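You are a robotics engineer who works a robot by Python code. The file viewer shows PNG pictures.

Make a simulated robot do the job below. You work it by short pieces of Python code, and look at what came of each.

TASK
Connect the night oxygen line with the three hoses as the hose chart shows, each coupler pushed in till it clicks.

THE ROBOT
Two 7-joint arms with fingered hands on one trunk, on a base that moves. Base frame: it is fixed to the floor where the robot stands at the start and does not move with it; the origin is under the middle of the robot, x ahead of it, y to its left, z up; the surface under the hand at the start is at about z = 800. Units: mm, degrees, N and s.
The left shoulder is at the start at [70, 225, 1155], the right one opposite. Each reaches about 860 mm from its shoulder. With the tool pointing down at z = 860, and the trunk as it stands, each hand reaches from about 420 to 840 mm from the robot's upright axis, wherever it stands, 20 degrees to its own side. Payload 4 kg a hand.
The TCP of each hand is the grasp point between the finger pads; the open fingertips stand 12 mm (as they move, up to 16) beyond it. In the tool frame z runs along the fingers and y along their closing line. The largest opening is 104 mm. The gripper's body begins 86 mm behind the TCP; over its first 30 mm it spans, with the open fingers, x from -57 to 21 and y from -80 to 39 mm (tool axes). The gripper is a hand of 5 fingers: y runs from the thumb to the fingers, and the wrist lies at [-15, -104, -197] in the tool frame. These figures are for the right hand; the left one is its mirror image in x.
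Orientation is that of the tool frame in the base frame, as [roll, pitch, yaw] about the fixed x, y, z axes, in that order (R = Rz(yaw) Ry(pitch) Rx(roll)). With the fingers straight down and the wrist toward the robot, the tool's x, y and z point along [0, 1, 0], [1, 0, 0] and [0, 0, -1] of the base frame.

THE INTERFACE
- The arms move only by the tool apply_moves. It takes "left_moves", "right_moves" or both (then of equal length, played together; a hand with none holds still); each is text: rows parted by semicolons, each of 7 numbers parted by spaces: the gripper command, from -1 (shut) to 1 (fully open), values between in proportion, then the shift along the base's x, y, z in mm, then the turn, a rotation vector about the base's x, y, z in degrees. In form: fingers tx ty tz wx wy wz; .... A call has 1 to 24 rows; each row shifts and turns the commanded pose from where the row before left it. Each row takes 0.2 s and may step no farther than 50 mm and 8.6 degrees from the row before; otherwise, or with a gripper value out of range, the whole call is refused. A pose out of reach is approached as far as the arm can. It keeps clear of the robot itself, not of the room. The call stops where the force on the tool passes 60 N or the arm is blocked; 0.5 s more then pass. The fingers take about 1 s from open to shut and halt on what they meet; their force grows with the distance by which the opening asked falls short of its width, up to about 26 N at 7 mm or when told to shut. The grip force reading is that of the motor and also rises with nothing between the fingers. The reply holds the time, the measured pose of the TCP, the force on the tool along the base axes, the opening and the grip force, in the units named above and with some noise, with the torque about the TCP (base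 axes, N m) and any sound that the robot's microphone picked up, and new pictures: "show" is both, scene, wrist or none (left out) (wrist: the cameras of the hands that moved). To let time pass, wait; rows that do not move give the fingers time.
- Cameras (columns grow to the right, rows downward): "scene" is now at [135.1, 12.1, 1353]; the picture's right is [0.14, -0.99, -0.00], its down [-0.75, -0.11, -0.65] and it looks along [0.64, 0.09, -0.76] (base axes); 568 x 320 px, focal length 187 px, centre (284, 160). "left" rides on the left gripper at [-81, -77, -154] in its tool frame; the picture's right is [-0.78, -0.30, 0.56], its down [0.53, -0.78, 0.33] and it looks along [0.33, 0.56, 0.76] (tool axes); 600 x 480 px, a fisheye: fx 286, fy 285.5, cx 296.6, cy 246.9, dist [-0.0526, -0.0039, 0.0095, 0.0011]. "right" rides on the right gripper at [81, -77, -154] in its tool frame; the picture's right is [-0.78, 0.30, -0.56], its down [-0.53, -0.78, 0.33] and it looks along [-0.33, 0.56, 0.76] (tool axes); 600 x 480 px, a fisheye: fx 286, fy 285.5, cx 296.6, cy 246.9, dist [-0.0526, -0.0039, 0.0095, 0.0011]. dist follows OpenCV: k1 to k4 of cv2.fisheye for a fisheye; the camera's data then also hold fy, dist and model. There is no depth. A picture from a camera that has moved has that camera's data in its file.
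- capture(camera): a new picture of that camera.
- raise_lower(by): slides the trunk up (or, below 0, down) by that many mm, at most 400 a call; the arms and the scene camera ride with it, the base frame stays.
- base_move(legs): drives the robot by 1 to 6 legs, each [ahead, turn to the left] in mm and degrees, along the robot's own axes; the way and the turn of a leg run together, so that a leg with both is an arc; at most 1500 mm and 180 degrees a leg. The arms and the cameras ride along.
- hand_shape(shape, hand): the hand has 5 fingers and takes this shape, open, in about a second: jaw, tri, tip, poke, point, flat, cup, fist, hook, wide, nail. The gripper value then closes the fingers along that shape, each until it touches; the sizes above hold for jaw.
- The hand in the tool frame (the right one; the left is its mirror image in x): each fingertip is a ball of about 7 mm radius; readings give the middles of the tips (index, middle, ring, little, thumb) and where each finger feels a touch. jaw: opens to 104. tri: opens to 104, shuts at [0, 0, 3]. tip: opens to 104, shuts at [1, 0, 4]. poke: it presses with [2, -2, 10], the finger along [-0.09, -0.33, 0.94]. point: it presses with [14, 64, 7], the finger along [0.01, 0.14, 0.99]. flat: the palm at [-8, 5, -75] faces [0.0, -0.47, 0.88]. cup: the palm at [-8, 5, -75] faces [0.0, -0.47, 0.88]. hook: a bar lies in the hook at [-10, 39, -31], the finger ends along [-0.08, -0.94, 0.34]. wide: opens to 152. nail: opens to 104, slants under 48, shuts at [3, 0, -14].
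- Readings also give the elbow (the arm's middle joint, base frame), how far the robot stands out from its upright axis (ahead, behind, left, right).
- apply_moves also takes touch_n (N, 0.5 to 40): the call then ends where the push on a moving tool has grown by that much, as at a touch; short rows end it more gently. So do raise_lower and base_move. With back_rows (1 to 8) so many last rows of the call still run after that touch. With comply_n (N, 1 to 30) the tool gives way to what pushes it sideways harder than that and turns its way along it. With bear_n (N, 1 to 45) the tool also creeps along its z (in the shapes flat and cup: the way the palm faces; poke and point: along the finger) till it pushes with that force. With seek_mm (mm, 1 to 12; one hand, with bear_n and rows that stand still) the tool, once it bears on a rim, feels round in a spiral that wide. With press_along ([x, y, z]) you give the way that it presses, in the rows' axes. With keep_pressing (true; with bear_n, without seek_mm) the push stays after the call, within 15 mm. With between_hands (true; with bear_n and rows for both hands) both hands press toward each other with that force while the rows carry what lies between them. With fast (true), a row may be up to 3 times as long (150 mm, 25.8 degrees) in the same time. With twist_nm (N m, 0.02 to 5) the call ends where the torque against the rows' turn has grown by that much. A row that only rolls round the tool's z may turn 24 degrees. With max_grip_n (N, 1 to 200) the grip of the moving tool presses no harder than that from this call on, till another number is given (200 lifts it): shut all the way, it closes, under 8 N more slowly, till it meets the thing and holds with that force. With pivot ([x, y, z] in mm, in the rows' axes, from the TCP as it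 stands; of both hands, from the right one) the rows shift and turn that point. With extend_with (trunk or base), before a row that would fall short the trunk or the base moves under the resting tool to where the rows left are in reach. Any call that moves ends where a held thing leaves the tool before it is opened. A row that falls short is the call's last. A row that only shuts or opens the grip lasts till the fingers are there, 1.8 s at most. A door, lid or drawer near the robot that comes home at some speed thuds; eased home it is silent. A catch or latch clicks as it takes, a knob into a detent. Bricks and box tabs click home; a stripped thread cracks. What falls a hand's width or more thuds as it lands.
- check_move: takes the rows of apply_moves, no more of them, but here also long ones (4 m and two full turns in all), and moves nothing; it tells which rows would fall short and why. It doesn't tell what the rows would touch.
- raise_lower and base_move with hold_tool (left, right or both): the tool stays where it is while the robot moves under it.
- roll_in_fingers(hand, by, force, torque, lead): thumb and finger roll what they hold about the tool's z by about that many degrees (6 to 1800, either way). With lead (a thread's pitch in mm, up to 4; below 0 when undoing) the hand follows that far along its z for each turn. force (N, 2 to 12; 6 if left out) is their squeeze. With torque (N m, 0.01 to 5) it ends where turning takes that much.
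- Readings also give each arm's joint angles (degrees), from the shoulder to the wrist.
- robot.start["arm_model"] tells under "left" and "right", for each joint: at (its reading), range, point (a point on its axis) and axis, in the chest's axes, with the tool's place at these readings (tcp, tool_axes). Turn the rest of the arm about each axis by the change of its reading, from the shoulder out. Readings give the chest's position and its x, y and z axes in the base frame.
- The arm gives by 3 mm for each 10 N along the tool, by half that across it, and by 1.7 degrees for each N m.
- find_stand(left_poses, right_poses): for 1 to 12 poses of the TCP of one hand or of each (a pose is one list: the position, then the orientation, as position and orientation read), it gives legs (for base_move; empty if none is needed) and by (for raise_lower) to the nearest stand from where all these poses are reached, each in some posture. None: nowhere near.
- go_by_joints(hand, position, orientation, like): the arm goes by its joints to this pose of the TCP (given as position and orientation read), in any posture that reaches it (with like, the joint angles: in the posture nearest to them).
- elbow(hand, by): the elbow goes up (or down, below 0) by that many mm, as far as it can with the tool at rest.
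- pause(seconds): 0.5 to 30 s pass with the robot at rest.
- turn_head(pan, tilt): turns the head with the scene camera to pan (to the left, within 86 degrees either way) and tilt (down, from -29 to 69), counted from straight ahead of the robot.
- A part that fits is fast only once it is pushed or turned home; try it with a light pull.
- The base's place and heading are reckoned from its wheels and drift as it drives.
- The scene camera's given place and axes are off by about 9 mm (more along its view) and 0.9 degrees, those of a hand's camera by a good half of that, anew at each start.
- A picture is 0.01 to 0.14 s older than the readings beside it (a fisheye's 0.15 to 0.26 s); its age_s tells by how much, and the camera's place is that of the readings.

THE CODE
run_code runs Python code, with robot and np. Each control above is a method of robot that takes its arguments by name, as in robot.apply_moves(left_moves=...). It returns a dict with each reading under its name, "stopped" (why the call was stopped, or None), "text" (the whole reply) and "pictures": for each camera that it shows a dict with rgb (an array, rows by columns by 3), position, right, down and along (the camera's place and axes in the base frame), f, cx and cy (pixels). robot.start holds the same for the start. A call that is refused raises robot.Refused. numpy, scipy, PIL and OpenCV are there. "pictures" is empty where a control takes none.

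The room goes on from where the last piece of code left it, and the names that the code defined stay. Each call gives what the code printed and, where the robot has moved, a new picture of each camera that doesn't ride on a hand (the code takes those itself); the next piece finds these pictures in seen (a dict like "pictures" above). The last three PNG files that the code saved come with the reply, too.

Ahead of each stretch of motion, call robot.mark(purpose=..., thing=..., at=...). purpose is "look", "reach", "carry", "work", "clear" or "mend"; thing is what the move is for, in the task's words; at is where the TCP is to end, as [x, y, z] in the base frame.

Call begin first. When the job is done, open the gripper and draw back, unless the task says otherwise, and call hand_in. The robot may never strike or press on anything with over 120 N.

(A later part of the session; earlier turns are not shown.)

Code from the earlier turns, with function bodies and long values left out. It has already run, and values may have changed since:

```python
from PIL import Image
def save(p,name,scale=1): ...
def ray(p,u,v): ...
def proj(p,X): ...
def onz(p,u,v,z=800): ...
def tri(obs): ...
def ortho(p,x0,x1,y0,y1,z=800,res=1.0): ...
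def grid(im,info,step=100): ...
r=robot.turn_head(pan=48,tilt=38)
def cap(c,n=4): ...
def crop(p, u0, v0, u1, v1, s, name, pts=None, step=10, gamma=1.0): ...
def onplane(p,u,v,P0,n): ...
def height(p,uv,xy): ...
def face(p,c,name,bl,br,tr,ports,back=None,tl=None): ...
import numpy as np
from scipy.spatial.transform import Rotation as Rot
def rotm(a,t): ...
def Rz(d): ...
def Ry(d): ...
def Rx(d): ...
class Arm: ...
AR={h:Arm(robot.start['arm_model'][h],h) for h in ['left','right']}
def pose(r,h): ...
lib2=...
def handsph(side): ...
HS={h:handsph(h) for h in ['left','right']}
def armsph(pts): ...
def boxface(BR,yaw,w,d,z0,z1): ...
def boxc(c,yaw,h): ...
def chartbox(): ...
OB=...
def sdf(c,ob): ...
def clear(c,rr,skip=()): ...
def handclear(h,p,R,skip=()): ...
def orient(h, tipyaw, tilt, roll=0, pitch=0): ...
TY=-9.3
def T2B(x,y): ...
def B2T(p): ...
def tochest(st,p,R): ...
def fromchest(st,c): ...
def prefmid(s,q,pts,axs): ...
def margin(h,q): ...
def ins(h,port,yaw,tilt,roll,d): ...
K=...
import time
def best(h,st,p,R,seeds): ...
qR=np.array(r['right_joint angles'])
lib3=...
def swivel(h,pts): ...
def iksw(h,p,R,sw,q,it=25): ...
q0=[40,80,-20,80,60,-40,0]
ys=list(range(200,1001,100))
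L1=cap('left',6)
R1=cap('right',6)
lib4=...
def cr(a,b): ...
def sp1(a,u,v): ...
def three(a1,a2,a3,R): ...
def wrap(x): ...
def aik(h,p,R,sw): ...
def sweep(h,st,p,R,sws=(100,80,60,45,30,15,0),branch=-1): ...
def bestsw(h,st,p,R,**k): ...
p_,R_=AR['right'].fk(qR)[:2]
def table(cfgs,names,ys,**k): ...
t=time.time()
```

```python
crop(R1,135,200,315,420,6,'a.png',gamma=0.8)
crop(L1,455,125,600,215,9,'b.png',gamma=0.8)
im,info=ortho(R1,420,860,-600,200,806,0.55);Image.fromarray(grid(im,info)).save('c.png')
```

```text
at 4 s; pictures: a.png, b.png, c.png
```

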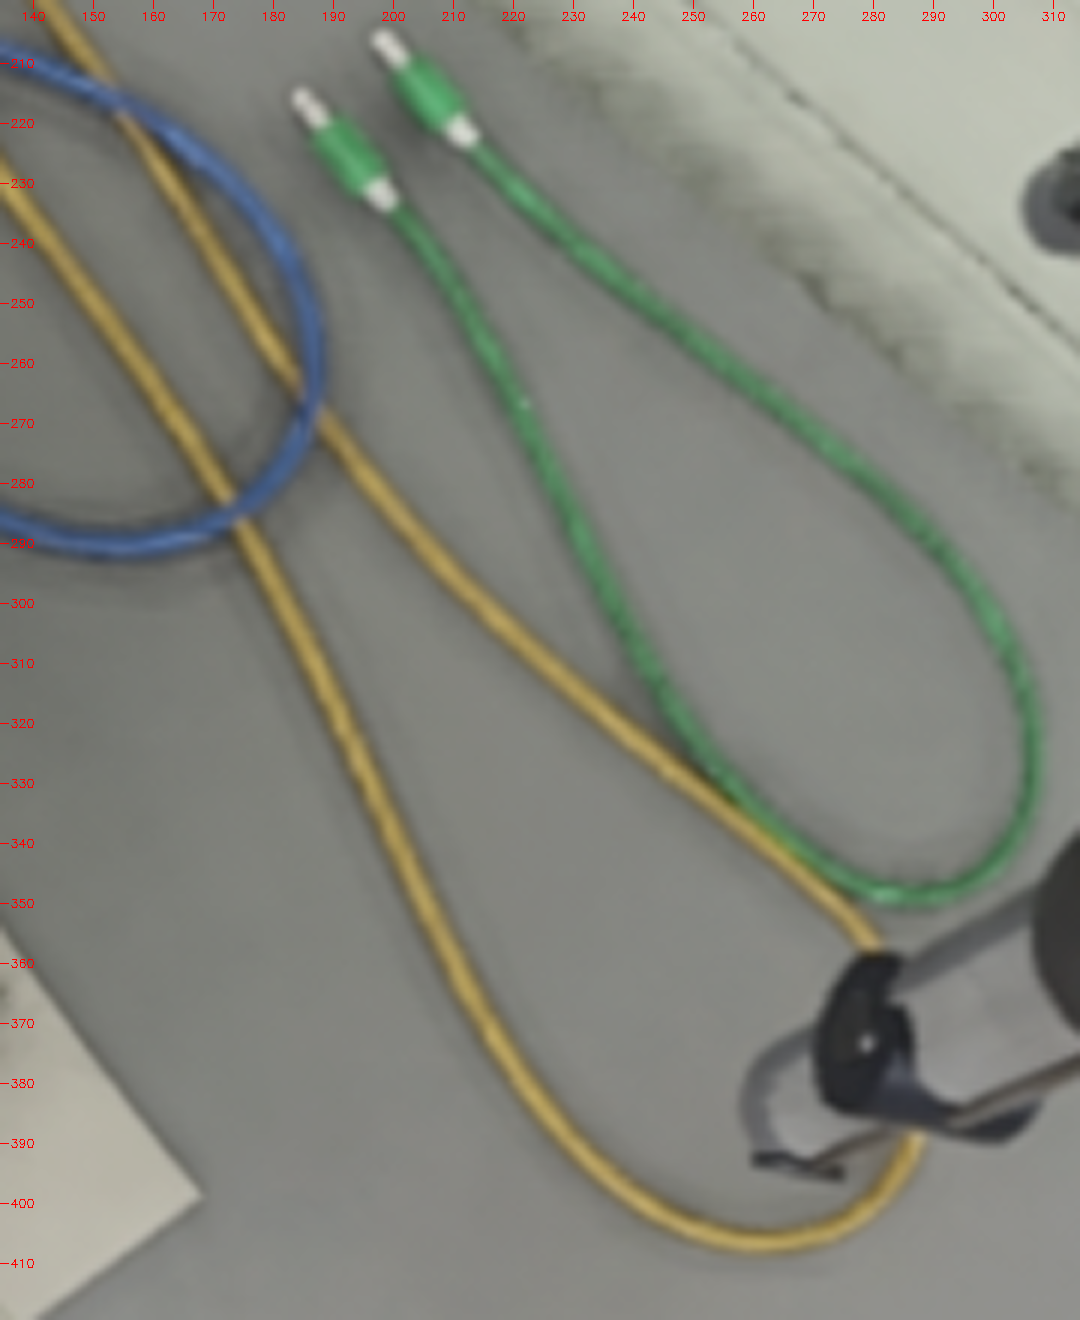

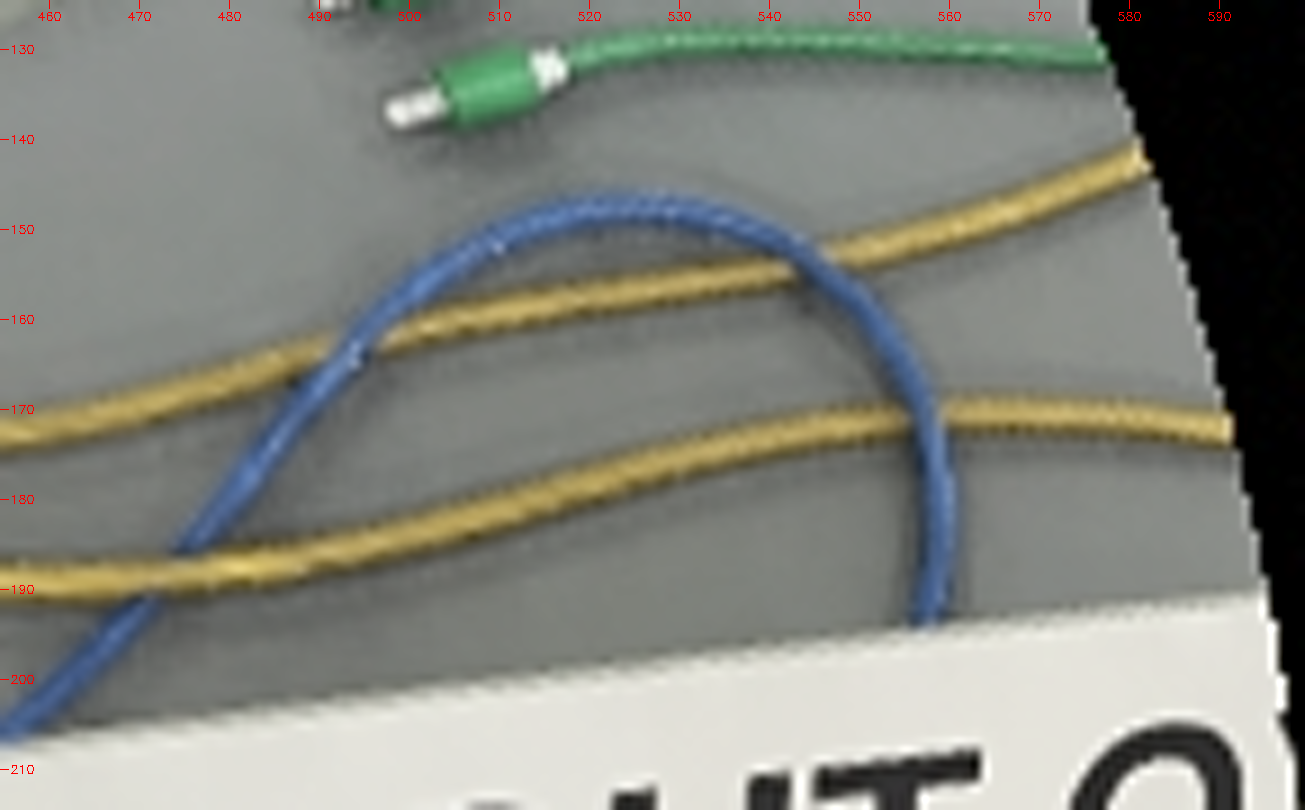

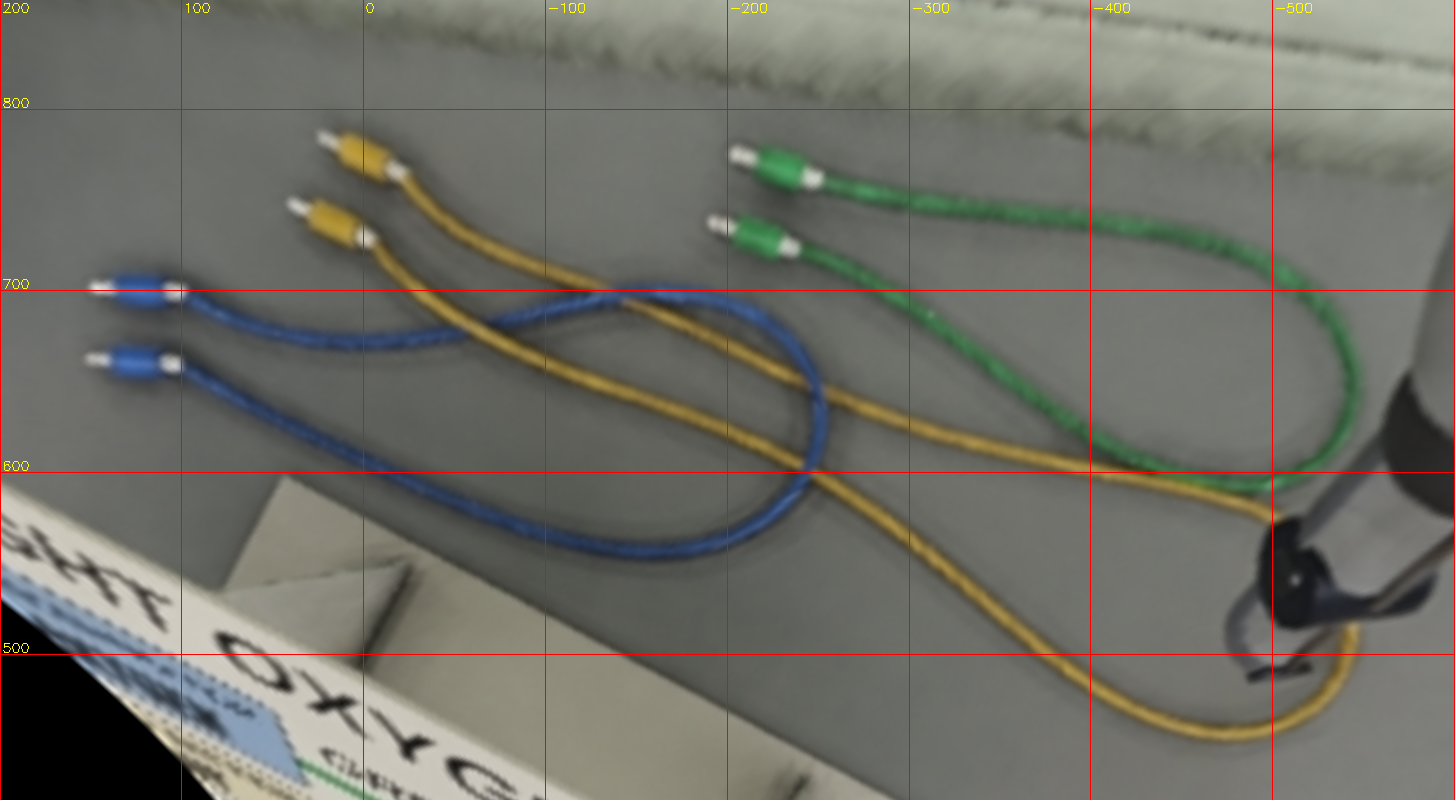

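```python
PORT={'humO':((360,240,840),15.5),'humI':((339,317,840),15.5),'ventR':((386,675,840),-6),'ventL':((398,785,840),-6),'conc':((662,476,840),-9.5),'flowR':((698,735,840),-8),'flowL':((708,803,840),-8)}
for n,(pt,yw) in PORT.items():
  for tl in (10,15):
    print(n,tl,[ (ro,)+min(handclear('right',*ins('right',pt,yw,tl,ro,d)) for d in (17,38))[:2] for ro in (-30,-20,-10,0,10,20,30,40,50)])
ROLLS={'humO':(-30,30,40,50),'humI':(-15,0,15,30),'ventR':(-15,0,15,30,45),'ventL':(-15,0,15,30,45),'conc':(-10,),'flowR':(-10,0,40),'flowL':(-10,0,15,30)}
def table2(cfgs,ys):
    print('      ',''.join('%9d'%y for y in ys))
    for hd,xx,tz in cfgs:
        print('heading',hd,'x',xx,'trunk',tz)
        for n in ['blue2','yel1','grn1']+list(PORT):
            cands=[(0,K[n])] if n not in PORT else [(ro,ins('right',*PORT[n],10,ro,25)) for ro in ROLLS[n]]
            row=''
            for yy in ys:
                b=None
                for ro,(p,R) in cands:
                    o=bestsw('right',(*T2B(xx,yy),hd+TY,tz),p,R,sws=(90,70,50,30,10))
                    if o and (b is None or min(o[1:3])>b[0]):b=(min(o[1:3]),ro,o[0])
                row+='    .    ' if b is None or b[0]<3 else ' %2d/%2d@%-2d'%(min(b[0],99),b[1],b[2])
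            print('%6s'%n,row)
table2([(90,0,100),(70,0,100),(50,0,100),(25,0,50),(0,0,50)],list(range(0,1001,100)))
```

```text
'dome'), (0, 5.0, 'dome'), (10, 11.1, 'hum'), (20, 11.9, 'hum'), (30, 12.9, 'hum'), (40, 12.9, 'hum'), (50, 12.9, 'hum')]
humI 10 [(-30, 7.5, 'hum'), (-20, 7.5, 'hum'), (-10, 7.5, 'hum'), (0, 7.5, 'hum'), (10, 7.5, 'hum'), (20, 7.5, 'hum'), (30, 7.5, 'hum'), (40, 7.5, 'hum'), (50, 1.6, 'dome')]
humI 15 [(-30, 10.6, 'hum'), (-20, 10.6, 'hum'), (-10, 10.6, 'hum'), (0, 10.6, 'hum'), (10, 10.6, 'hum'), (20, 10.6, 'hum'), (30, 10.6, 'hum'), (40, 10.6, 'hum'), (50, 4.2, 'dome')]
ventR 10 [(-30, -18.4, 'vent'), (-20, 7.2, 'vent'), (-10, 7.2, 'vent'), (0, 7.2, 'vent'), (10, 7.2, 'vent'), (20, 7.2, 'vent'), (30, 7.2, 'vent'), (40, 7.2, 'vent'), (50, 7.2, 'vent')]
ventR 15 [(-30, -14.9, 'vent'), (-20, 10.3, 'vent'), (-10, 10.3, 'vent'), (0, 10.3, 'vent'), (10, 10.3, 'vent'), (20, 10.3, 'vent'), (30, 10.3, 'vent'), (40, 10.3, 'vent'), (50, 10.3, 'vent')]
ventL 10 [(-30, 6.8, 'vent'), (-20, 6.8, 'vent'), (-10, 6.8, 'vent'), (0, 6.8, 'vent'), (10, 6.8, 'vent'), (20, 6.8, 'vent'), (30, 6.8, 'vent'), (40, 6.8, 'vent'), (50, 6.8, 'vent')]
ventL 15 [(-30, 9.9, 'vent'), (-20, 9.9, 'vent'), (-10, 9.9, 'vent'), (0, 9.9, 'vent'), (10, 9.9, 'vent'), (20, 9.9, 'vent'), (30, 9.9, 'vent'), (40, 9.9, 'vent'), (50, 9.9, 'vent')]
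conc 10 [(-30, 1.7, 'vent'), (-20, 2.3, 'vent'), (-10, 8.7, 'conc'), (0, 8.7, 'conc'), (10, -20.8, 'conc'), (20, -48.5, 'conc'), (30, -48.4, 'conc'), (40, -54.0, 'conc'), (50, -57.0, 'conc')]
conc 15 [(-30, -15.5, 'vent'), (-20, -11.1, 'vent'), (-10, -2.8, 'vent'), (0, 10.6, 'conc'), (10, -21.5, 'conc'), (20, -41.7, 'conc'), (30, -41.7, 'conc'), (40, -41.7, 'conc'), (50, -41.7, 'conc')]
flowR 10 [(-30, 7.7, 'flow'), (-20, 7.7, 'flow'), (-10, 7.7, 'flow'), (0, 7.5, 'vent'), (10, -11.6, 'tube'), (20, -8.5, 'tube'), (30, 6.2, 'vent'), (40, 5.9, 'vent'), (50, 5.6, 'vent')]
flowR 15 [(-30, 2.5, 'vent'), (-20, 2.1, 'vent'), (-10, -0.4, 'vent'), (0, 0.6, 'vent'), (10, 0.9, 'vent'), (20, 0.4, 'vent'), (30, -0.1, 'vent'), (40, -0.7, 'vent'), (50, -3.9, 'vent')]
flowL 10 [(-30, 7.2, 'flow'), (-20, 7.2, 'flow'), (-10, 7.2, 'flow'), (0, 7.2, 'flow'), (10, 7.2, 'flow'), (20, 7.2, 'flow'), (30, -7.9, 'tube'), (40, -12.3, 'tube'), (50, 7.2, 'flow')]
flowL 15 [(-30, 9.3, 'vent'), (-20, 8.9, 'vent'), (-10, 5.5, 'vent'), (0, 4.1, 'vent'), (10, 3.7, 'vent'), (20, 3.3, 'vent'), (30, 2.7, 'vent'), (40, 2.2, 'vent'), (50, -1.2, 'vent')]
               0      100      200      300      400      500      600      700      800      900     1000
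heading 90 x 0 trunk 100
 blue2   3/ 0@30  3/ 0@30  6/ 0@10    .        .        .        .        .        .        .        .    
  yel1  16/ 0@30  7/ 0@50  6/ 0@50    .        .        .        .        .        .        .        .    
  grn1   6/ 0@50    .        .        .        .        .        .        .        .        .        .    
  humO   7/30@90 15/-30@70 10/-30@70  6/-30@90    .        .        .        .        .        .        .    
  humI  25/ 0@70 21/-15@70 13/-15@70  9/-15@90    .        .        .        .        .        .        .    
 ventR  18/45@70 42/45@90 39/45@90 29/30@90 26/ 0@70 23/-15@70 18/-15@90  8/-15@90    .        .        .    
 ventL     .     11/45@70 41/45@90 39/45@90 29/30@90 26/ 0@70 23/-15@70 20/-15@90  9/-15@90    .        .    
  conc     .        .        .      6/-10@70  8/-10@70 14/-10@30 18/-10@10  8/-10@10    .        .        .    
 flowR     .        .        .      9/40@70 17/40@70 27/40@50 25/40@30 20/40@30 23/ 0@10 19/ 0@10    .    
 flowL     .        .        .        .      7/30@70 14/30@70 24/30@30 24/30@30 22/15@10 23/ 0@10 16/-10@10
heading 70 x 0 trunk 100
 blue2     .      3/ 0@30  3/ 0@30  6/ 0@10  7/ 0@50    .        .        .        .        .        .    
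  yel1  42/ 0@70 17/ 0@30 18/ 0@30 14/ 0@10    .        .        .        .        .        .        .    
  grn1  28/ 0@10 10/ 0@70 10/ 0@70    .        .        .        .        .        .        .        .    
  humO  19/30@90  7/-30@70 10/-30@70 13/-30@90    .        .        .        .        .        .        .    
  humI  29/30@90 21/ 0@70 15/-15@70 16/-15@90    .        .        .        .        .        .        .    
 ventR     .     21/45@90 38/45@90 38/45@90 29/30@90 23/15@90 18/ 0@90 16/-15@90  4/-15@90    .        .    
 ventL     .        .     17/45@90 36/45@90 38/45@90 29/30@90 24/15@90 20/ 0@90 18/-15@90  5/-15@90    .    
  conc     .        .      4/-10@50    .      9/-10@70 10/-10@70  5/-10@70 16/-10@10 12/-10@10  6/-10@50    .    
 flowR     .        .        .        .     13/40@70 20/40@70 20/40@70 22/40@50 18/40@30 21/40@10 19/-10@10
 flowL     .        .        .        .        .     10/30@70 17/30@70 17/30@70 21/30@30 19/15@30 21/ 0@10
heading 50 x 0 trunk 100
 blue2     .        .        .      4/ 0@30  8/ 0@30 15/ 0@30 12/ 0@70 13/ 0@70 14/ 0@90    .        .    
  yel1  44/ 0@70 43/ 0@70 25/ 0@70 17/ 0@30 18/ 0@10 12/ 0@10    .        .        .        .        .    
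  grn1  56/ 0@70 25/ 0@70 20/ 0@70 20/ 0@10    .        .        .        .        .        .        .    
  humO  28/40@90 16/30@90  8/-30@70  3/-30@70    .        .        .        .        .      4/-30@90  3/-30@90
  humI  25/30@70 29/30@90 18/15@90 13/ 0@90  9/-15@90    .        .        .        .        .        .    
 ventR     .        .      9/45@90 24/45@90 35/45@90 26/30@90 19/15@90 15/-15@90 13/-15@90    .        .    
 ventL     .        .        .      6/45@90 22/45@90 33/45@90 28/30@90 21/15@90 17/ 0@90 14/-15@90    .    
  conc     .        .        .        .        .      7/-10@50  6/-10@70    .      7/-10@30  8/-10@90  8/-10@50
 flowR     .        .        .        .        .     11/40@70 16/40@70 15/40@70  9/ 0@70 21/40@30 25/40@10
 flowL     .        .        .        .        .        .      9/30@50 14/30@70 12/30@70  8/ 0@70 16/30@10
heading 25 x 0 trunk 50
 blue2     .        .        .        .      3/ 0@30 12/ 0@30 20/ 0@30 25/ 0@50 31/ 0@90    .        .    
  yel1  20/ 0@70 24/ 0@70 15/ 0@70  7/ 0@50  5/ 0@50    .        .        .        .        .        .    
  grn1  39/ 0@70 44/ 0@70 24/ 0@70  9/ 0@50    .        .        .        .        .        .        .    
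  humO  23/50@70 24/30@70 10/30@90    .      3/-30@70    .     14/50@30 19/50@30 20/50@30 19/50@50 24/40@90
  humI     .     17/30@90 21/30@90 13/ 0@70 11/-15@70    .        .        .      8/30@30 10/30@30 16/30@30
 ventR     .        .        .        .     10/45@90 23/45@90 18/30@90 16/ 0@70 13/-15@70  3/-15@90    .    
 ventL     .        .        .        .        .      8/45@90 21/45@90 20/30@90 14/ 0@70 14/-15@70  5/-15@90
  conc     .        .        .        .      5/-10@70    .        .        .        .      8/-10@70 22/-10@70
 flowR     .        .        .        .        .        .        .      5/40@50  3/40@50  3/40@30 18/40@90
 flowL     .        .        .        .        .        .        .      3/ 0@90  3/30@50  3/30@50    .    
heading 0 x 0 trunk 50
 blue2     .        .        .        .      4/ 0@50  8/ 0@50 14/ 0@70 22/ 0@70 31/ 0@70    .        .    
  yel1     .        .        .        .        .        .        .        .        .        .        .    
  grn1     .        .        .        .        .        .        .        .        .        .        .    
  humO     .      8/50@70 13/40@50 11/30@70  6/50@90  8/50@90 17/50@90 31/50@50 43/50@50 43/40@50 44/40@70
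  humI     .        .      8/30@90 17/30@70  9/15@90  6/-15@70    .      3/30@90 16/30@70 34/30@50 40/30@50
 ventR     .        .        .        .        .        .     17/45@90 15/30@90 12/ 0@70 11/-15@70  4/-15@70
 ventL     .        .        .        .        .        .        .     15/45@90 16/30@90 10/ 0@70 11/-15@70
  conc     .        .        .        .        .        .      7/-10@70  4/-10@70  7/-10@70 14/-10@70 23/-10@70
 flowR     .        .        .        .        .        .        .        .      8/ 0@90  9/40@90 21/40@90
 flowL     .        .        .        .        .        .        .        .      7/15@90  7/ 0@90  9/30@90
at 4 s; pictures: none, as the robot has not moved
```

```python
K2={'b2':(np.array([663,116,815.]),orient('right',86,-10,0)),'b1':(np.array([700,112,815.]),orient('right',86,-10,0)),
 'b2s':(np.array([640,215,815.]),orient('right',75,12,0)),'b1s':(np.array([690,205,815.]),orient('right',80,12,0)),
 'y1':(np.array([770,-6,815.]),orient('right',62,10,0)),'y2':(np.array([735,10,815.]),orient('right',62,10,0)),
 'g1':(np.array([762,-227,815.]),orient('right',76,10,0)),'g2':(np.array([727,-217,815.]),orient('right',76,10,0)),
 'hO':ins('right',*PORT['humO'],12,35,17),'hOp':ins('right',*PORT['humO'],12,35,70),'hI':ins('right',*PORT['humI'],10,30,17),'hIp':ins('right',*PORT['humI'],10,30,70)}
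for n,(p,R) in K2.items(): print(n,handclear('right',p,R))
for xx,yy,hd,tz in [(0,0,45,100),(0,0,55,100),(0,0,55,200),(0,0,65,100),(0,0,55,0)]:
    print(xx,yy,hd,tz)
    for n,(p,R) in K2.items():
        o=sweep('right',(*T2B(xx,yy),hd+TY,tz),p,R,sws=(100,80,60,40,20))
        print('%5s'%n,' '.join('%3d:%3d/%-3d'%(a[0],a[1],min(99,a[2])) for a in o), o[2][3].round() if o else '')
```

```text
b2 (34.1, 'chart', 0)
b1 (46.3, 'chart', 0)
b2s (52.9, 'dome', 0)
b1s (56.6, 'conc', 18)
y1 (34.6, 'wall', 9)
y2 (39.3, 'chart', 0)
g1 (5.0, 'wall', 9)
g2 (41.2, 'wall', 9)
hO (11.8, 'hum', 9)
hOp (41.7, 'dome', 18)
hI (7.5, 'hum', 9)
hIp (33.9, 'dome', 18)
0 0 45 100
   b2 100: 33/-29  80: 40/-15  60: 20/-4   40:  0/9    20:-16/24  [  83.   30. -126.   76.   52.  -65.  107.]
   b1 100: 38/-39  80: 45/-30  60: 22/-18  40:  2/-4   20:-16/10  [  82.   29. -124.   68.   54.  -61.  100.]
  b2s 100: 41/-11  80: 41/11   60: 20/31   40:  1/52   20:-15/67  [  83.   22. -127.   74.   47.  -59.  136.]
  b1s 100: 51/-23  80: 44/-14  60: 22/1    40:  2/20   20:-15/34  [  81.   25. -125.   66.   48.  -50.  124.]
   y1 100: 50/18   80: 55/45   60: 26/53   40:  1/51   20:-18/46  [  79.   47. -121.   70.   47.  -51.  122.]
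   y2 100: 45/9    80: 51/24   60: 23/25   40:  0/24   20:-15/20  [  81.   47. -123.   78.   44.  -55.  129.]
   g1 100: 66/23   80: 69/70   60: 49/99   40: -1/99   20:-11/99  [ 57.  78. -97.  74.  44. -25.  91.]
   g2 100: 56/18   80: 59/64   60: 53/99   40: -9/99   20: -5/99  [ 53.  81. -94.  84.  33. -29. 101.]
   hO 100: 22/15   80: 30/87   60: 15/91   40:  3/97   20: -7/99  [  92.    6. -131.  108.   70.  -59. -133.]
  hOp 100: 25/24   80: 27/97   60: 14/99   40:  4/99   20: -4/99  [  92.    0. -132.  113.   68.  -60. -122.]
   hI 100: 16/71   80: 22/79   60: 16/85   40:  6/92   20: -5/99  [  91.   -7. -128.   88.   87.  -63. -147.]
  hIp 100: 23/88   80: 19/99   60: 11/99   40:  1/99   20: -9/99  [  91.  -11. -128.   94.   86.  -62. -138.]
0 0 55 100
   b2 100: 31/-35  80: 38/-18  60: 20/-7   40: -1/9    20:-13/26  [  84.   45. -126.   86.   47.  -67.  112.]
   b1 100: 35/-38  80: 42/-28  60: 22/-15  40:  0/1    20:-14/16  [  82.   45. -124.   79.   49.  -63.  106.]
  b2s 100: 37/-22  80: 42/3    60: 19/25   40:  0/50   20:-17/69  [  83.   37. -127.   85.   43.  -62.  142.]
  b1s 100: 47/-35  80: 48/-21  60: 22/0    40:  0/22   20:-16/39  [  82.   41. -125.   78.   42.  -53.  131.]
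   y1 100: 49/21   80: 55/50   60: 29/57   40: -1/56   20:-13/51  [  76.   64. -117.   79.   42.  -52.  126.]
   y2 100: 44/12   80: 50/26   60: 26/29   40: -4/26   20:-11/22  [  78.   64. -121.   86.   39.  -56.  132.]
   g1 100: 38/13   80: 30/65   60: 24/99   40:  5/99   20:  0/99  [-42.  82.   2.  78.  42. -24.  89.]
   g2 100: 31/5    80: 20/57   60:  4/95   40: 41/99   20:  1/99  [-61.  79.  20.  87.  31. -28.  99.]
   hO 100: 25/8    80: 28/84   60: 13/88   40:  0/94   20:-11/99  [  93.   17. -134.  116.   65.  -60. -125.]
  hOp 100: 23/18   80: 23/94   60: 12/99   40:  0/99   20: -8/99  [  92.    9. -135.  120.   63.  -61. -113.]
   hI 100: 23/59   80: 29/76   60: 18/83   40:  4/91   20: -7/98  [  92.    4. -129.   98.   83.  -62. -139.]
  hIp 100: 22/76   80: 29/99   60: 17/99   40:  5/99   20: -4/99  [  92.   -1. -129.  102.   83.  -62. -129.]
0 0 55 200
   b2 100: 43/-7   80: 48/-4   60: 26/3    40:  4/16   20:-14/27  [  67.   38. -120.   69.   42.  -60.  113.]
   b1 100: 48/-26  80: 53/-19  60: 29/-6   40:  6/6    20:-13/19  [  66.   37. -118.   61.   44.  -55.  106.]
  b2s 100: 50/23   80: 39/31   60: 23/43   40:  2/60   20:-15/71  [  68.   30. -123.   67.   37.  -55.  144.]
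  b1s 100: 56/-2   80: 51/2    60: 27/15   40:  5/29   20:-13/42  [  66.   32. -119.   59.   37.  -45.  132.]
   y1 100: 57/25   80: 56/43   60: 43/50   40: 14/51   20: -8/48  [  55.   53. -104.   60.   36.  -44.  128.]
   y2 100: 56/7    80: 49/19   60: 36/24   40: 11/23   20:-11/20  [  57.   54. -107.   68.   32.  -49.  135.]
   g1 100: 53/46   80: 55/83   60: 56/99   40: 37/99   20: -4/99  [  1.  70. -44.  58.  33. -15.  94.]
   g2 100: 45/32   80: 44/72   60: 54/99   40: 29/99   20: -5/99  [-12.  71. -33.  69.  18. -21. 108.]
   hO 100: 25/70   80: 26/88   60:  9/91   40: -5/95   20:-17/99  [  79.   13. -138.  101.   57.  -54. -124.]
  hOp 100: 35/77   80: 20/99   60:  6/99   40: -6/99   20:-17/99  [  79.    5. -141.  106.   54.  -55. -112.]
   hI 100: 19/79   80: 26/82   60: 12/87   40: -2/93   20:-15/99  [  79.   -0. -135.   84.   78.  -56. -140.]
  hIp 100: 28/99   80: 24/99   60: 10/99   40: -2/99   20:-15/99  [  79.   -5. -137.   88.   76.  -56. -130.]
0 0 65 100
   b2 100: 30/-35  80: 37/-20  60: 21/-9   40: -6/9    20: -9/28  [  82.   61. -126.   94.   43.  -69.  115.]
   b1 100: 34/-35  80: 41/-27  60: 24/-11  40: -4/5    20:-10/22  [  81.   62. -123.   87.   44.  -65.  109.]
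  b2s 100: 36/-29  80: 39/0    60: 20/22   40: -4/51   20:-11/71  [  82.   53. -127.   94.   38.  -64.  146.]
  b1s 100: 46/-40  80: 51/-23  60: 23/0    40: -3/25   20:-12/43  [  80.   57. -123.   87.   37.  -55.  134.]
   y1 100: 49/14   80: 55/49   60: 45/57   40: -8/58   20: -6/54  [  59.   80. -100.   84.   37.  -51.  127.]
   y2 100: 44/6    80: 50/26   60: 38/29   40:-10/27   20: -4/23  [  64.   80. -106.   92.   34.  -56.  133.]
   g1 100: 21/-1   80:  8/55   60:  1/99   40: 10/99   20: -7/99  [ 107.  112. -146.   78.   44.  -21.   83.]
   g2 100: 17/-11  80:  5/45   60:  4/86   40: 14/99   20: -2/99  [ 102.  115. -142.   87.   32.  -24.   94.]
   hO 100: 21/5    80: 21/81   60: 10/85   40: -4/91   20:-15/98  [  93.   28. -137.  123.   59.  -61. -117.]
  hOp 100: 17/15   80: 17/93   60:  9/99   40: -2/99   20:-12/99  [  92.   19. -138.  127.   58.  -62. -104.]
   hI 100: 22/48   80: 33/74   60: 16/81   40:  1/90   20:-10/98  [  93.   16. -131.  106.   79.  -62. -131.]
  hIp 100: 22/70   80: 31/95   60: 15/99   40:  2/99   20: -8/99  [  93.    9. -131.  110.   78.  -62. -121.]
0 0 55 0
   b2 100: 20/-37  80: 30/-35  60: 14/-15  40:  0/2    20: -9/23  [ 101.   49. -133.   97.   56.  -73.  108.]
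   b1 100: 25/-35  80: 34/-28  60: 15/-22  40: -2/-7   20: -7/10  [ 100.   50. -131.   90.   57.  -69.  102.]
  b2s 100: 27/-41  80: 36/-22  60: 16/13   40: -3/41   20:-16/66  [  99.   41. -130.   96.   51.  -67.  137.]
  b1s 100: 37/-37  80: 45/-39  60: 17/-14  40: -4/12   20:-11/33  [  98.   45. -130.   89.   51.  -59.  126.]
   y1 100: 38/-30  80: 47/24   60:  8/58   40:  5/54   20:  7/48  [ 106.   68. -139.   90.   51.  -57.  121.]
   y2 100: 33/-32  80: 42/26   60:  5/30   40:  7/26   20:  6/21  [ 108.   67. -141.   97.   49.  -61.  127.]
   g1 100: 23/-13  80: 16/22   60: 45/70   40: 41/99   20: 13/99  [ 60. 101. -94.  89.  56. -29.  80.]
   g2 100: 18/6    80: 20/31   60: 41/76   40: 38/99   20:  9/99  [ 62. 105. -98.  98.  47. -32.  90.]
   hO 100: 16/-41  80: 19/44   60: 19/87   40:  6/94   20: -4/99  [ 106.   21. -127.  125.   79.  -64. -129.]
  hOp 100: 14/-20  80: 14/53   60: 14/99   40:  9/99   20:  0/99  [ 106.   14. -126.  129.   78.  -65. -118.]
   hI 100: 14/21   80: 30/68   60: 24/80   40: 11/89   20:  0/98  [ 103.    8. -122.  106.   93.  -68. -141.]
  hIp 100: 13/41   80: 30/84   60: 26/99   40: 14/99   20:  4/99  [ 104.    3. -121.  110.   93.  -68. -132.]
at 4 s; pictures: none, as the robot has not moved
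```

```python
def score(st,cands,branch=1,sws=(100,80,60,40,20),capv=30):
    b=(-99,None,None,None)
    for tag,(p,R) in cands:
        for o in sweep('right',st,p,R,sws=sws,branch=branch):
            m=min(o[1],o[2])
            if m>b[0]:b=(round(m),tag,o[0],o[3].round())
    return b
SET={'b2':[(0,(np.array([663,116,815.]),orient('right',86,-5,0)))],'b1':[(0,(np.array([700,112,815.]),orient('right',86,-5,0)))],
 'bs':[(0,(np.array([655,190,815.]),orient('right',75,12,0)))],
 'hO':[(ro,ins('right',*PORT['humO'],12,ro,40)) for ro in (30,45)],
 'vR':[(ro,ins('right',*PORT['ventR'],12,ro,40)) for ro in (0,20,40)],'vL':[(ro,ins('right',*PORT['ventL'],12,ro,40)) for ro in (0,20,40)]}
res=[]
t=time.time()
for xx in (-100,-50,0):
  for yy in (500,600,700,800):
    for hd in (0,15,30,45):
      for tz in (0,100,200):
        st=(*T2B(xx,yy),hd+TY,tz);s={}
        for n,c in SET.items():
            s[n]=score(st,c)
            if s[n][0]<0:break
        else: res.append((min(v[0] for v in s.values()),xx,yy,hd,tz,s))
res.sort(key=lambda a:-a[0])
for a in res[:10]: print(a[:5],{k:v[:3] for k,v in a[5].items()})
for k,v in res[0][5].items():print(k,v)
print(time.time()-t)
```

```text
(19, -50, 600, 30, 100) {'b2': (23, 0, 60), 'b1': (19, 0, 60), 'bs': (37, 0, 80), 'hO': (22, 45, 20), 'vR': (26, 20, 80), 'vL': (29, 40, 100)}
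(18, -100, 700, 30, 0) {'b2': (23, 0, 40), 'b1': (20, 0, 60), 'bs': (26, 0, 20), 'hO': (18, 45, 20), 'vR': (18, 0, 60), 'vL': (24, 20, 60)}
(16, -100, 500, 30, 200) {'b2': (23, 0, 60), 'b1': (23, 0, 40), 'bs': (23, 0, 100), 'hO': (16, 45, 100), 'vR': (27, 40, 100), 'vL': (16, 40, 100)}
(16, 0, 700, 15, 200) {'b2': (32, 0, 40), 'b1': (29, 0, 80), 'bs': (28, 0, 40), 'hO': (16, 45, 100), 'vR': (20, 20, 100), 'vL': (22, 40, 100)}
(15, -50, 600, 15, 100) {'b2': (23, 0, 60), 'b1': (18, 0, 60), 'bs': (37, 0, 80), 'hO': (21, 45, 40), 'vR': (25, 40, 100), 'vL': (15, 40, 100)}
(14, -100, 500, 30, 100) {'b2': (18, 0, 60), 'b1': (14, 0, 60), 'bs': (26, 0, 80), 'hO': (14, 45, 40), 'vR': (30, 40, 100), 'vL': (20, 40, 100)}
(13, -100, 700, 30, 100) {'b2': (35, 0, 40), 'b1': (13, 0, 20), 'bs': (23, 0, 40), 'hO': (23, 30, 20), 'vR': (16, 0, 80), 'vL': (28, 20, 80)}
(13, -50, 600, 15, 200) {'b2': (23, 0, 60), 'b1': (23, 0, 40), 'bs': (39, 0, 80), 'hO': (23, 45, 40), 'vR': (21, 40, 100), 'vL': (13, 40, 100)}
(13, -50, 700, 30, 0) {'b2': (36, 0, 20), 'b1': (27, 0, 40), 'bs': (35, 0, 20), 'hO': (13, 45, 20), 'vR': (16, 0, 60), 'vL': (22, 20, 80)}
(13, 0, 800, 15, 100) {'b2': (38, 0, 60), 'b1': (22, 0, 100), 'bs': (23, 0, 60), 'hO': (32, 30, 20), 'vR': (13, 0, 80), 'vL': (17, 20, 80)}
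b2 (23, 0, 60, array([  -6.,   84.,  -33.,   77., -125.,   18., -137.]))
b1 (19, 0, 60, array([  36.,   81.,  -75.,   68., -110.,   17., -150.]))
bs (37, 0, 80, array([ -29.,   71.,    2.,   86., -127.,   26., -130.]))
hO (22, 45, 20, array([  44.,  117., -120.,  122., -120.,    8.,  -58.]))
vR (26, 20, 80, array([  79.,    4., -121.,  115., -106.,   85.,   59.]))
vL (29, 40, 100, array([  65.,    6., -106.,  108., -129.,   86.,   53.]))
8.461642503738403
at 4 s; pictures: none, as the robot has not moved
```

```python
def brief(r,h='right'):
    print('t',r['time'],'stopped:',r['stopped'])
    print(' pos',r[h+'_position'],'ori',r[h+'_orientation'],'F',r[h+'_force'],'T',r[h+'_ft_torque'],'w',r[h+'_width'],'gf',r[h+'_finger_force'])
    print(' q',r[h+'_joint angles'],'elbow',r[h+'_elbow'],'base',r['robot x, y, heading'],'chest',r['chest position'])
    known=('time','left_','right_','trunk travel','robot x','stands out','chest','head pan')
    for l in r['text'].split('\n'):
        if not l.startswith(known) or (l.startswith(h+'_') and ('touch' in l or 'fingertips' in l or 'mean' in l)): print(' |',l)
def stand(r):
    c=r['chest position'];ax=r['chest axes'][0]
    return (c[0],c[1],np.degrees(np.arctan2(ax[1],ax[0])),c[2]-1155)
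robot.mark(purpose="reach",thing="blue hose coupler",at=[663,116,815])
r=robot.raise_lower(by=120); brief(r)
r=robot.base_move(legs=[[0,91],[545,0],[125,-75]]); brief(r)
print(B2T(r['robot x, y, heading']))
S2=cap('scene',4); save(S2,'a.png',3)
```

```text
t 6.2 stopped: None
 pos [530.2, -302.3, 1290.4] ori [-180.0, 0.0, 90.0] F [-0.5, -0.6, 0.0] T [0.0, 0.0, 0.01] w 103.5 gf 0.0
 q [-15.7, 132.9, 29.1, 104.4, 109.8, -55.5, 37.7] elbow [149.1, -459.5, 1491.2] base [1.7, -2.2, -0.0] chest [0.7, -1.4, 1275.3]
 | right_fingertips: [[6.5, 58.6, 3.1], [-10.3, 59.0, 4.0], [-28.2, 59.0, 0.7], [-43.7, 57.3, -18.7], [-0.1, -59.4, 1.8]]
t 16.9 stopped: None
 pos [602.4, 516.5, 1290.5] ori [-180.0, 0.0, 108.6] F [-0.1, 0.6, -0.3] T [0.0, 0.04, -0.01] w 103.5 gf 0.1
 q [-15.7, 133.0, 29.2, 104.4, 109.9, -55.5, 37.7] elbow [292.6, 244.9, 1493.3] base [0.5, 631.0, 18.6] chest [5.5, 633.4, 1275.8]
 | right_fingertips: [[6.5, 58.6, 3.1], [-10.3, 59.0, 4.0], [-28.2, 59.0, 0.7], [-43.7, 57.3, -18.7], [-0.1, -59.4, 1.8]]
[-101.5  622.8]
at 17 s; pictures: scene, a.png
```

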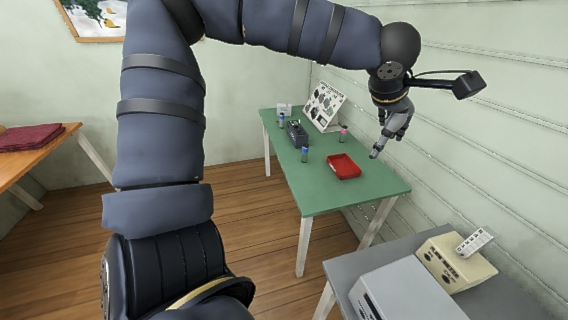

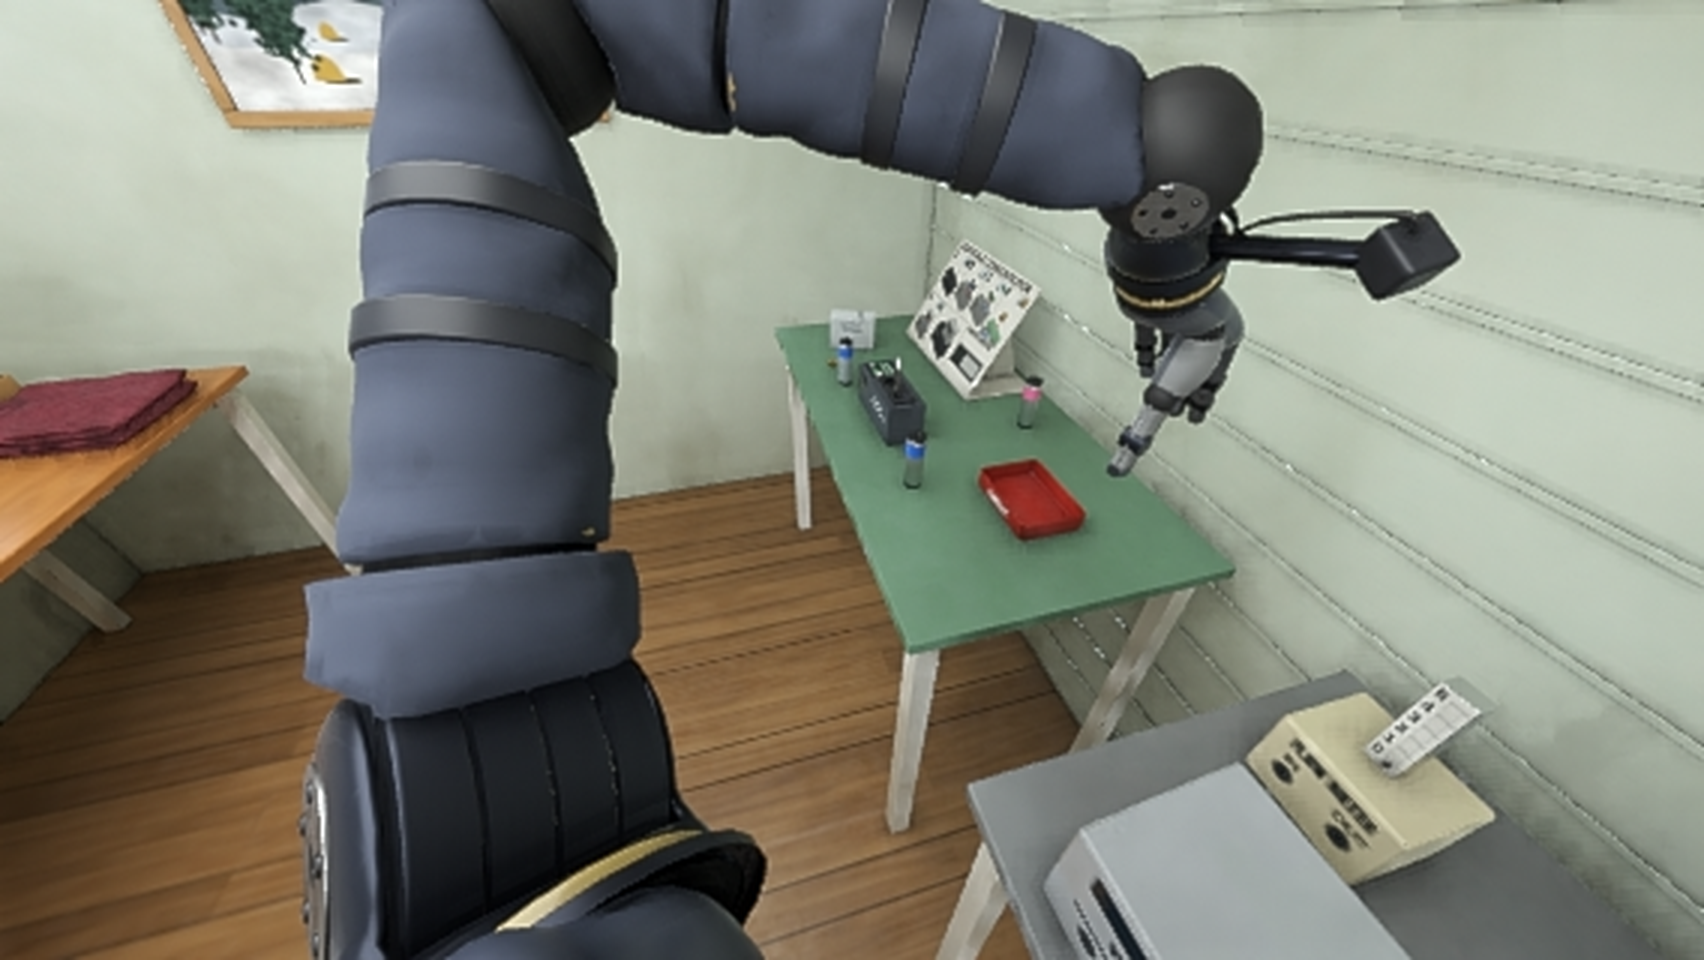

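```python
robot.mark(purpose="look",thing="port labels and blue couplers",at=[602,516,1290])
r=robot.turn_head(pan=-38,tilt=54); brief(r)
S3=cap('scene',6); save(S3,'a.png',3)
L3=cap('left',4);R3=cap('right',4);save(L3,'b.png',2);save(R3,'c.png',2)
```

```text
t 18.9 stopped: None
 pos [602.4, 517.0, 1290.7] ori [-180.0, 0.0, 108.6] F [0.1, 0.0, 0.3] T [-0.02, -0.01, 0.02] w 103.5 gf 0.0
 q [-15.7, 133.0, 29.2, 104.4, 109.9, -55.5, 37.7] elbow [292.6, 244.9, 1493.3] base [0.4, 631.0, 18.6] chest [5.4, 633.9, 1275.8]
 | right_fingertips: [[6.5, 58.6, 3.1], [-10.3, 59.0, 4.0], [-28.2, 59.0, 0.7], [-43.7, 57.3, -18.7], [-0.1, -59.4, 1.8]]
at 19 s; pictures: scene, a.png, b.png, c.png
```

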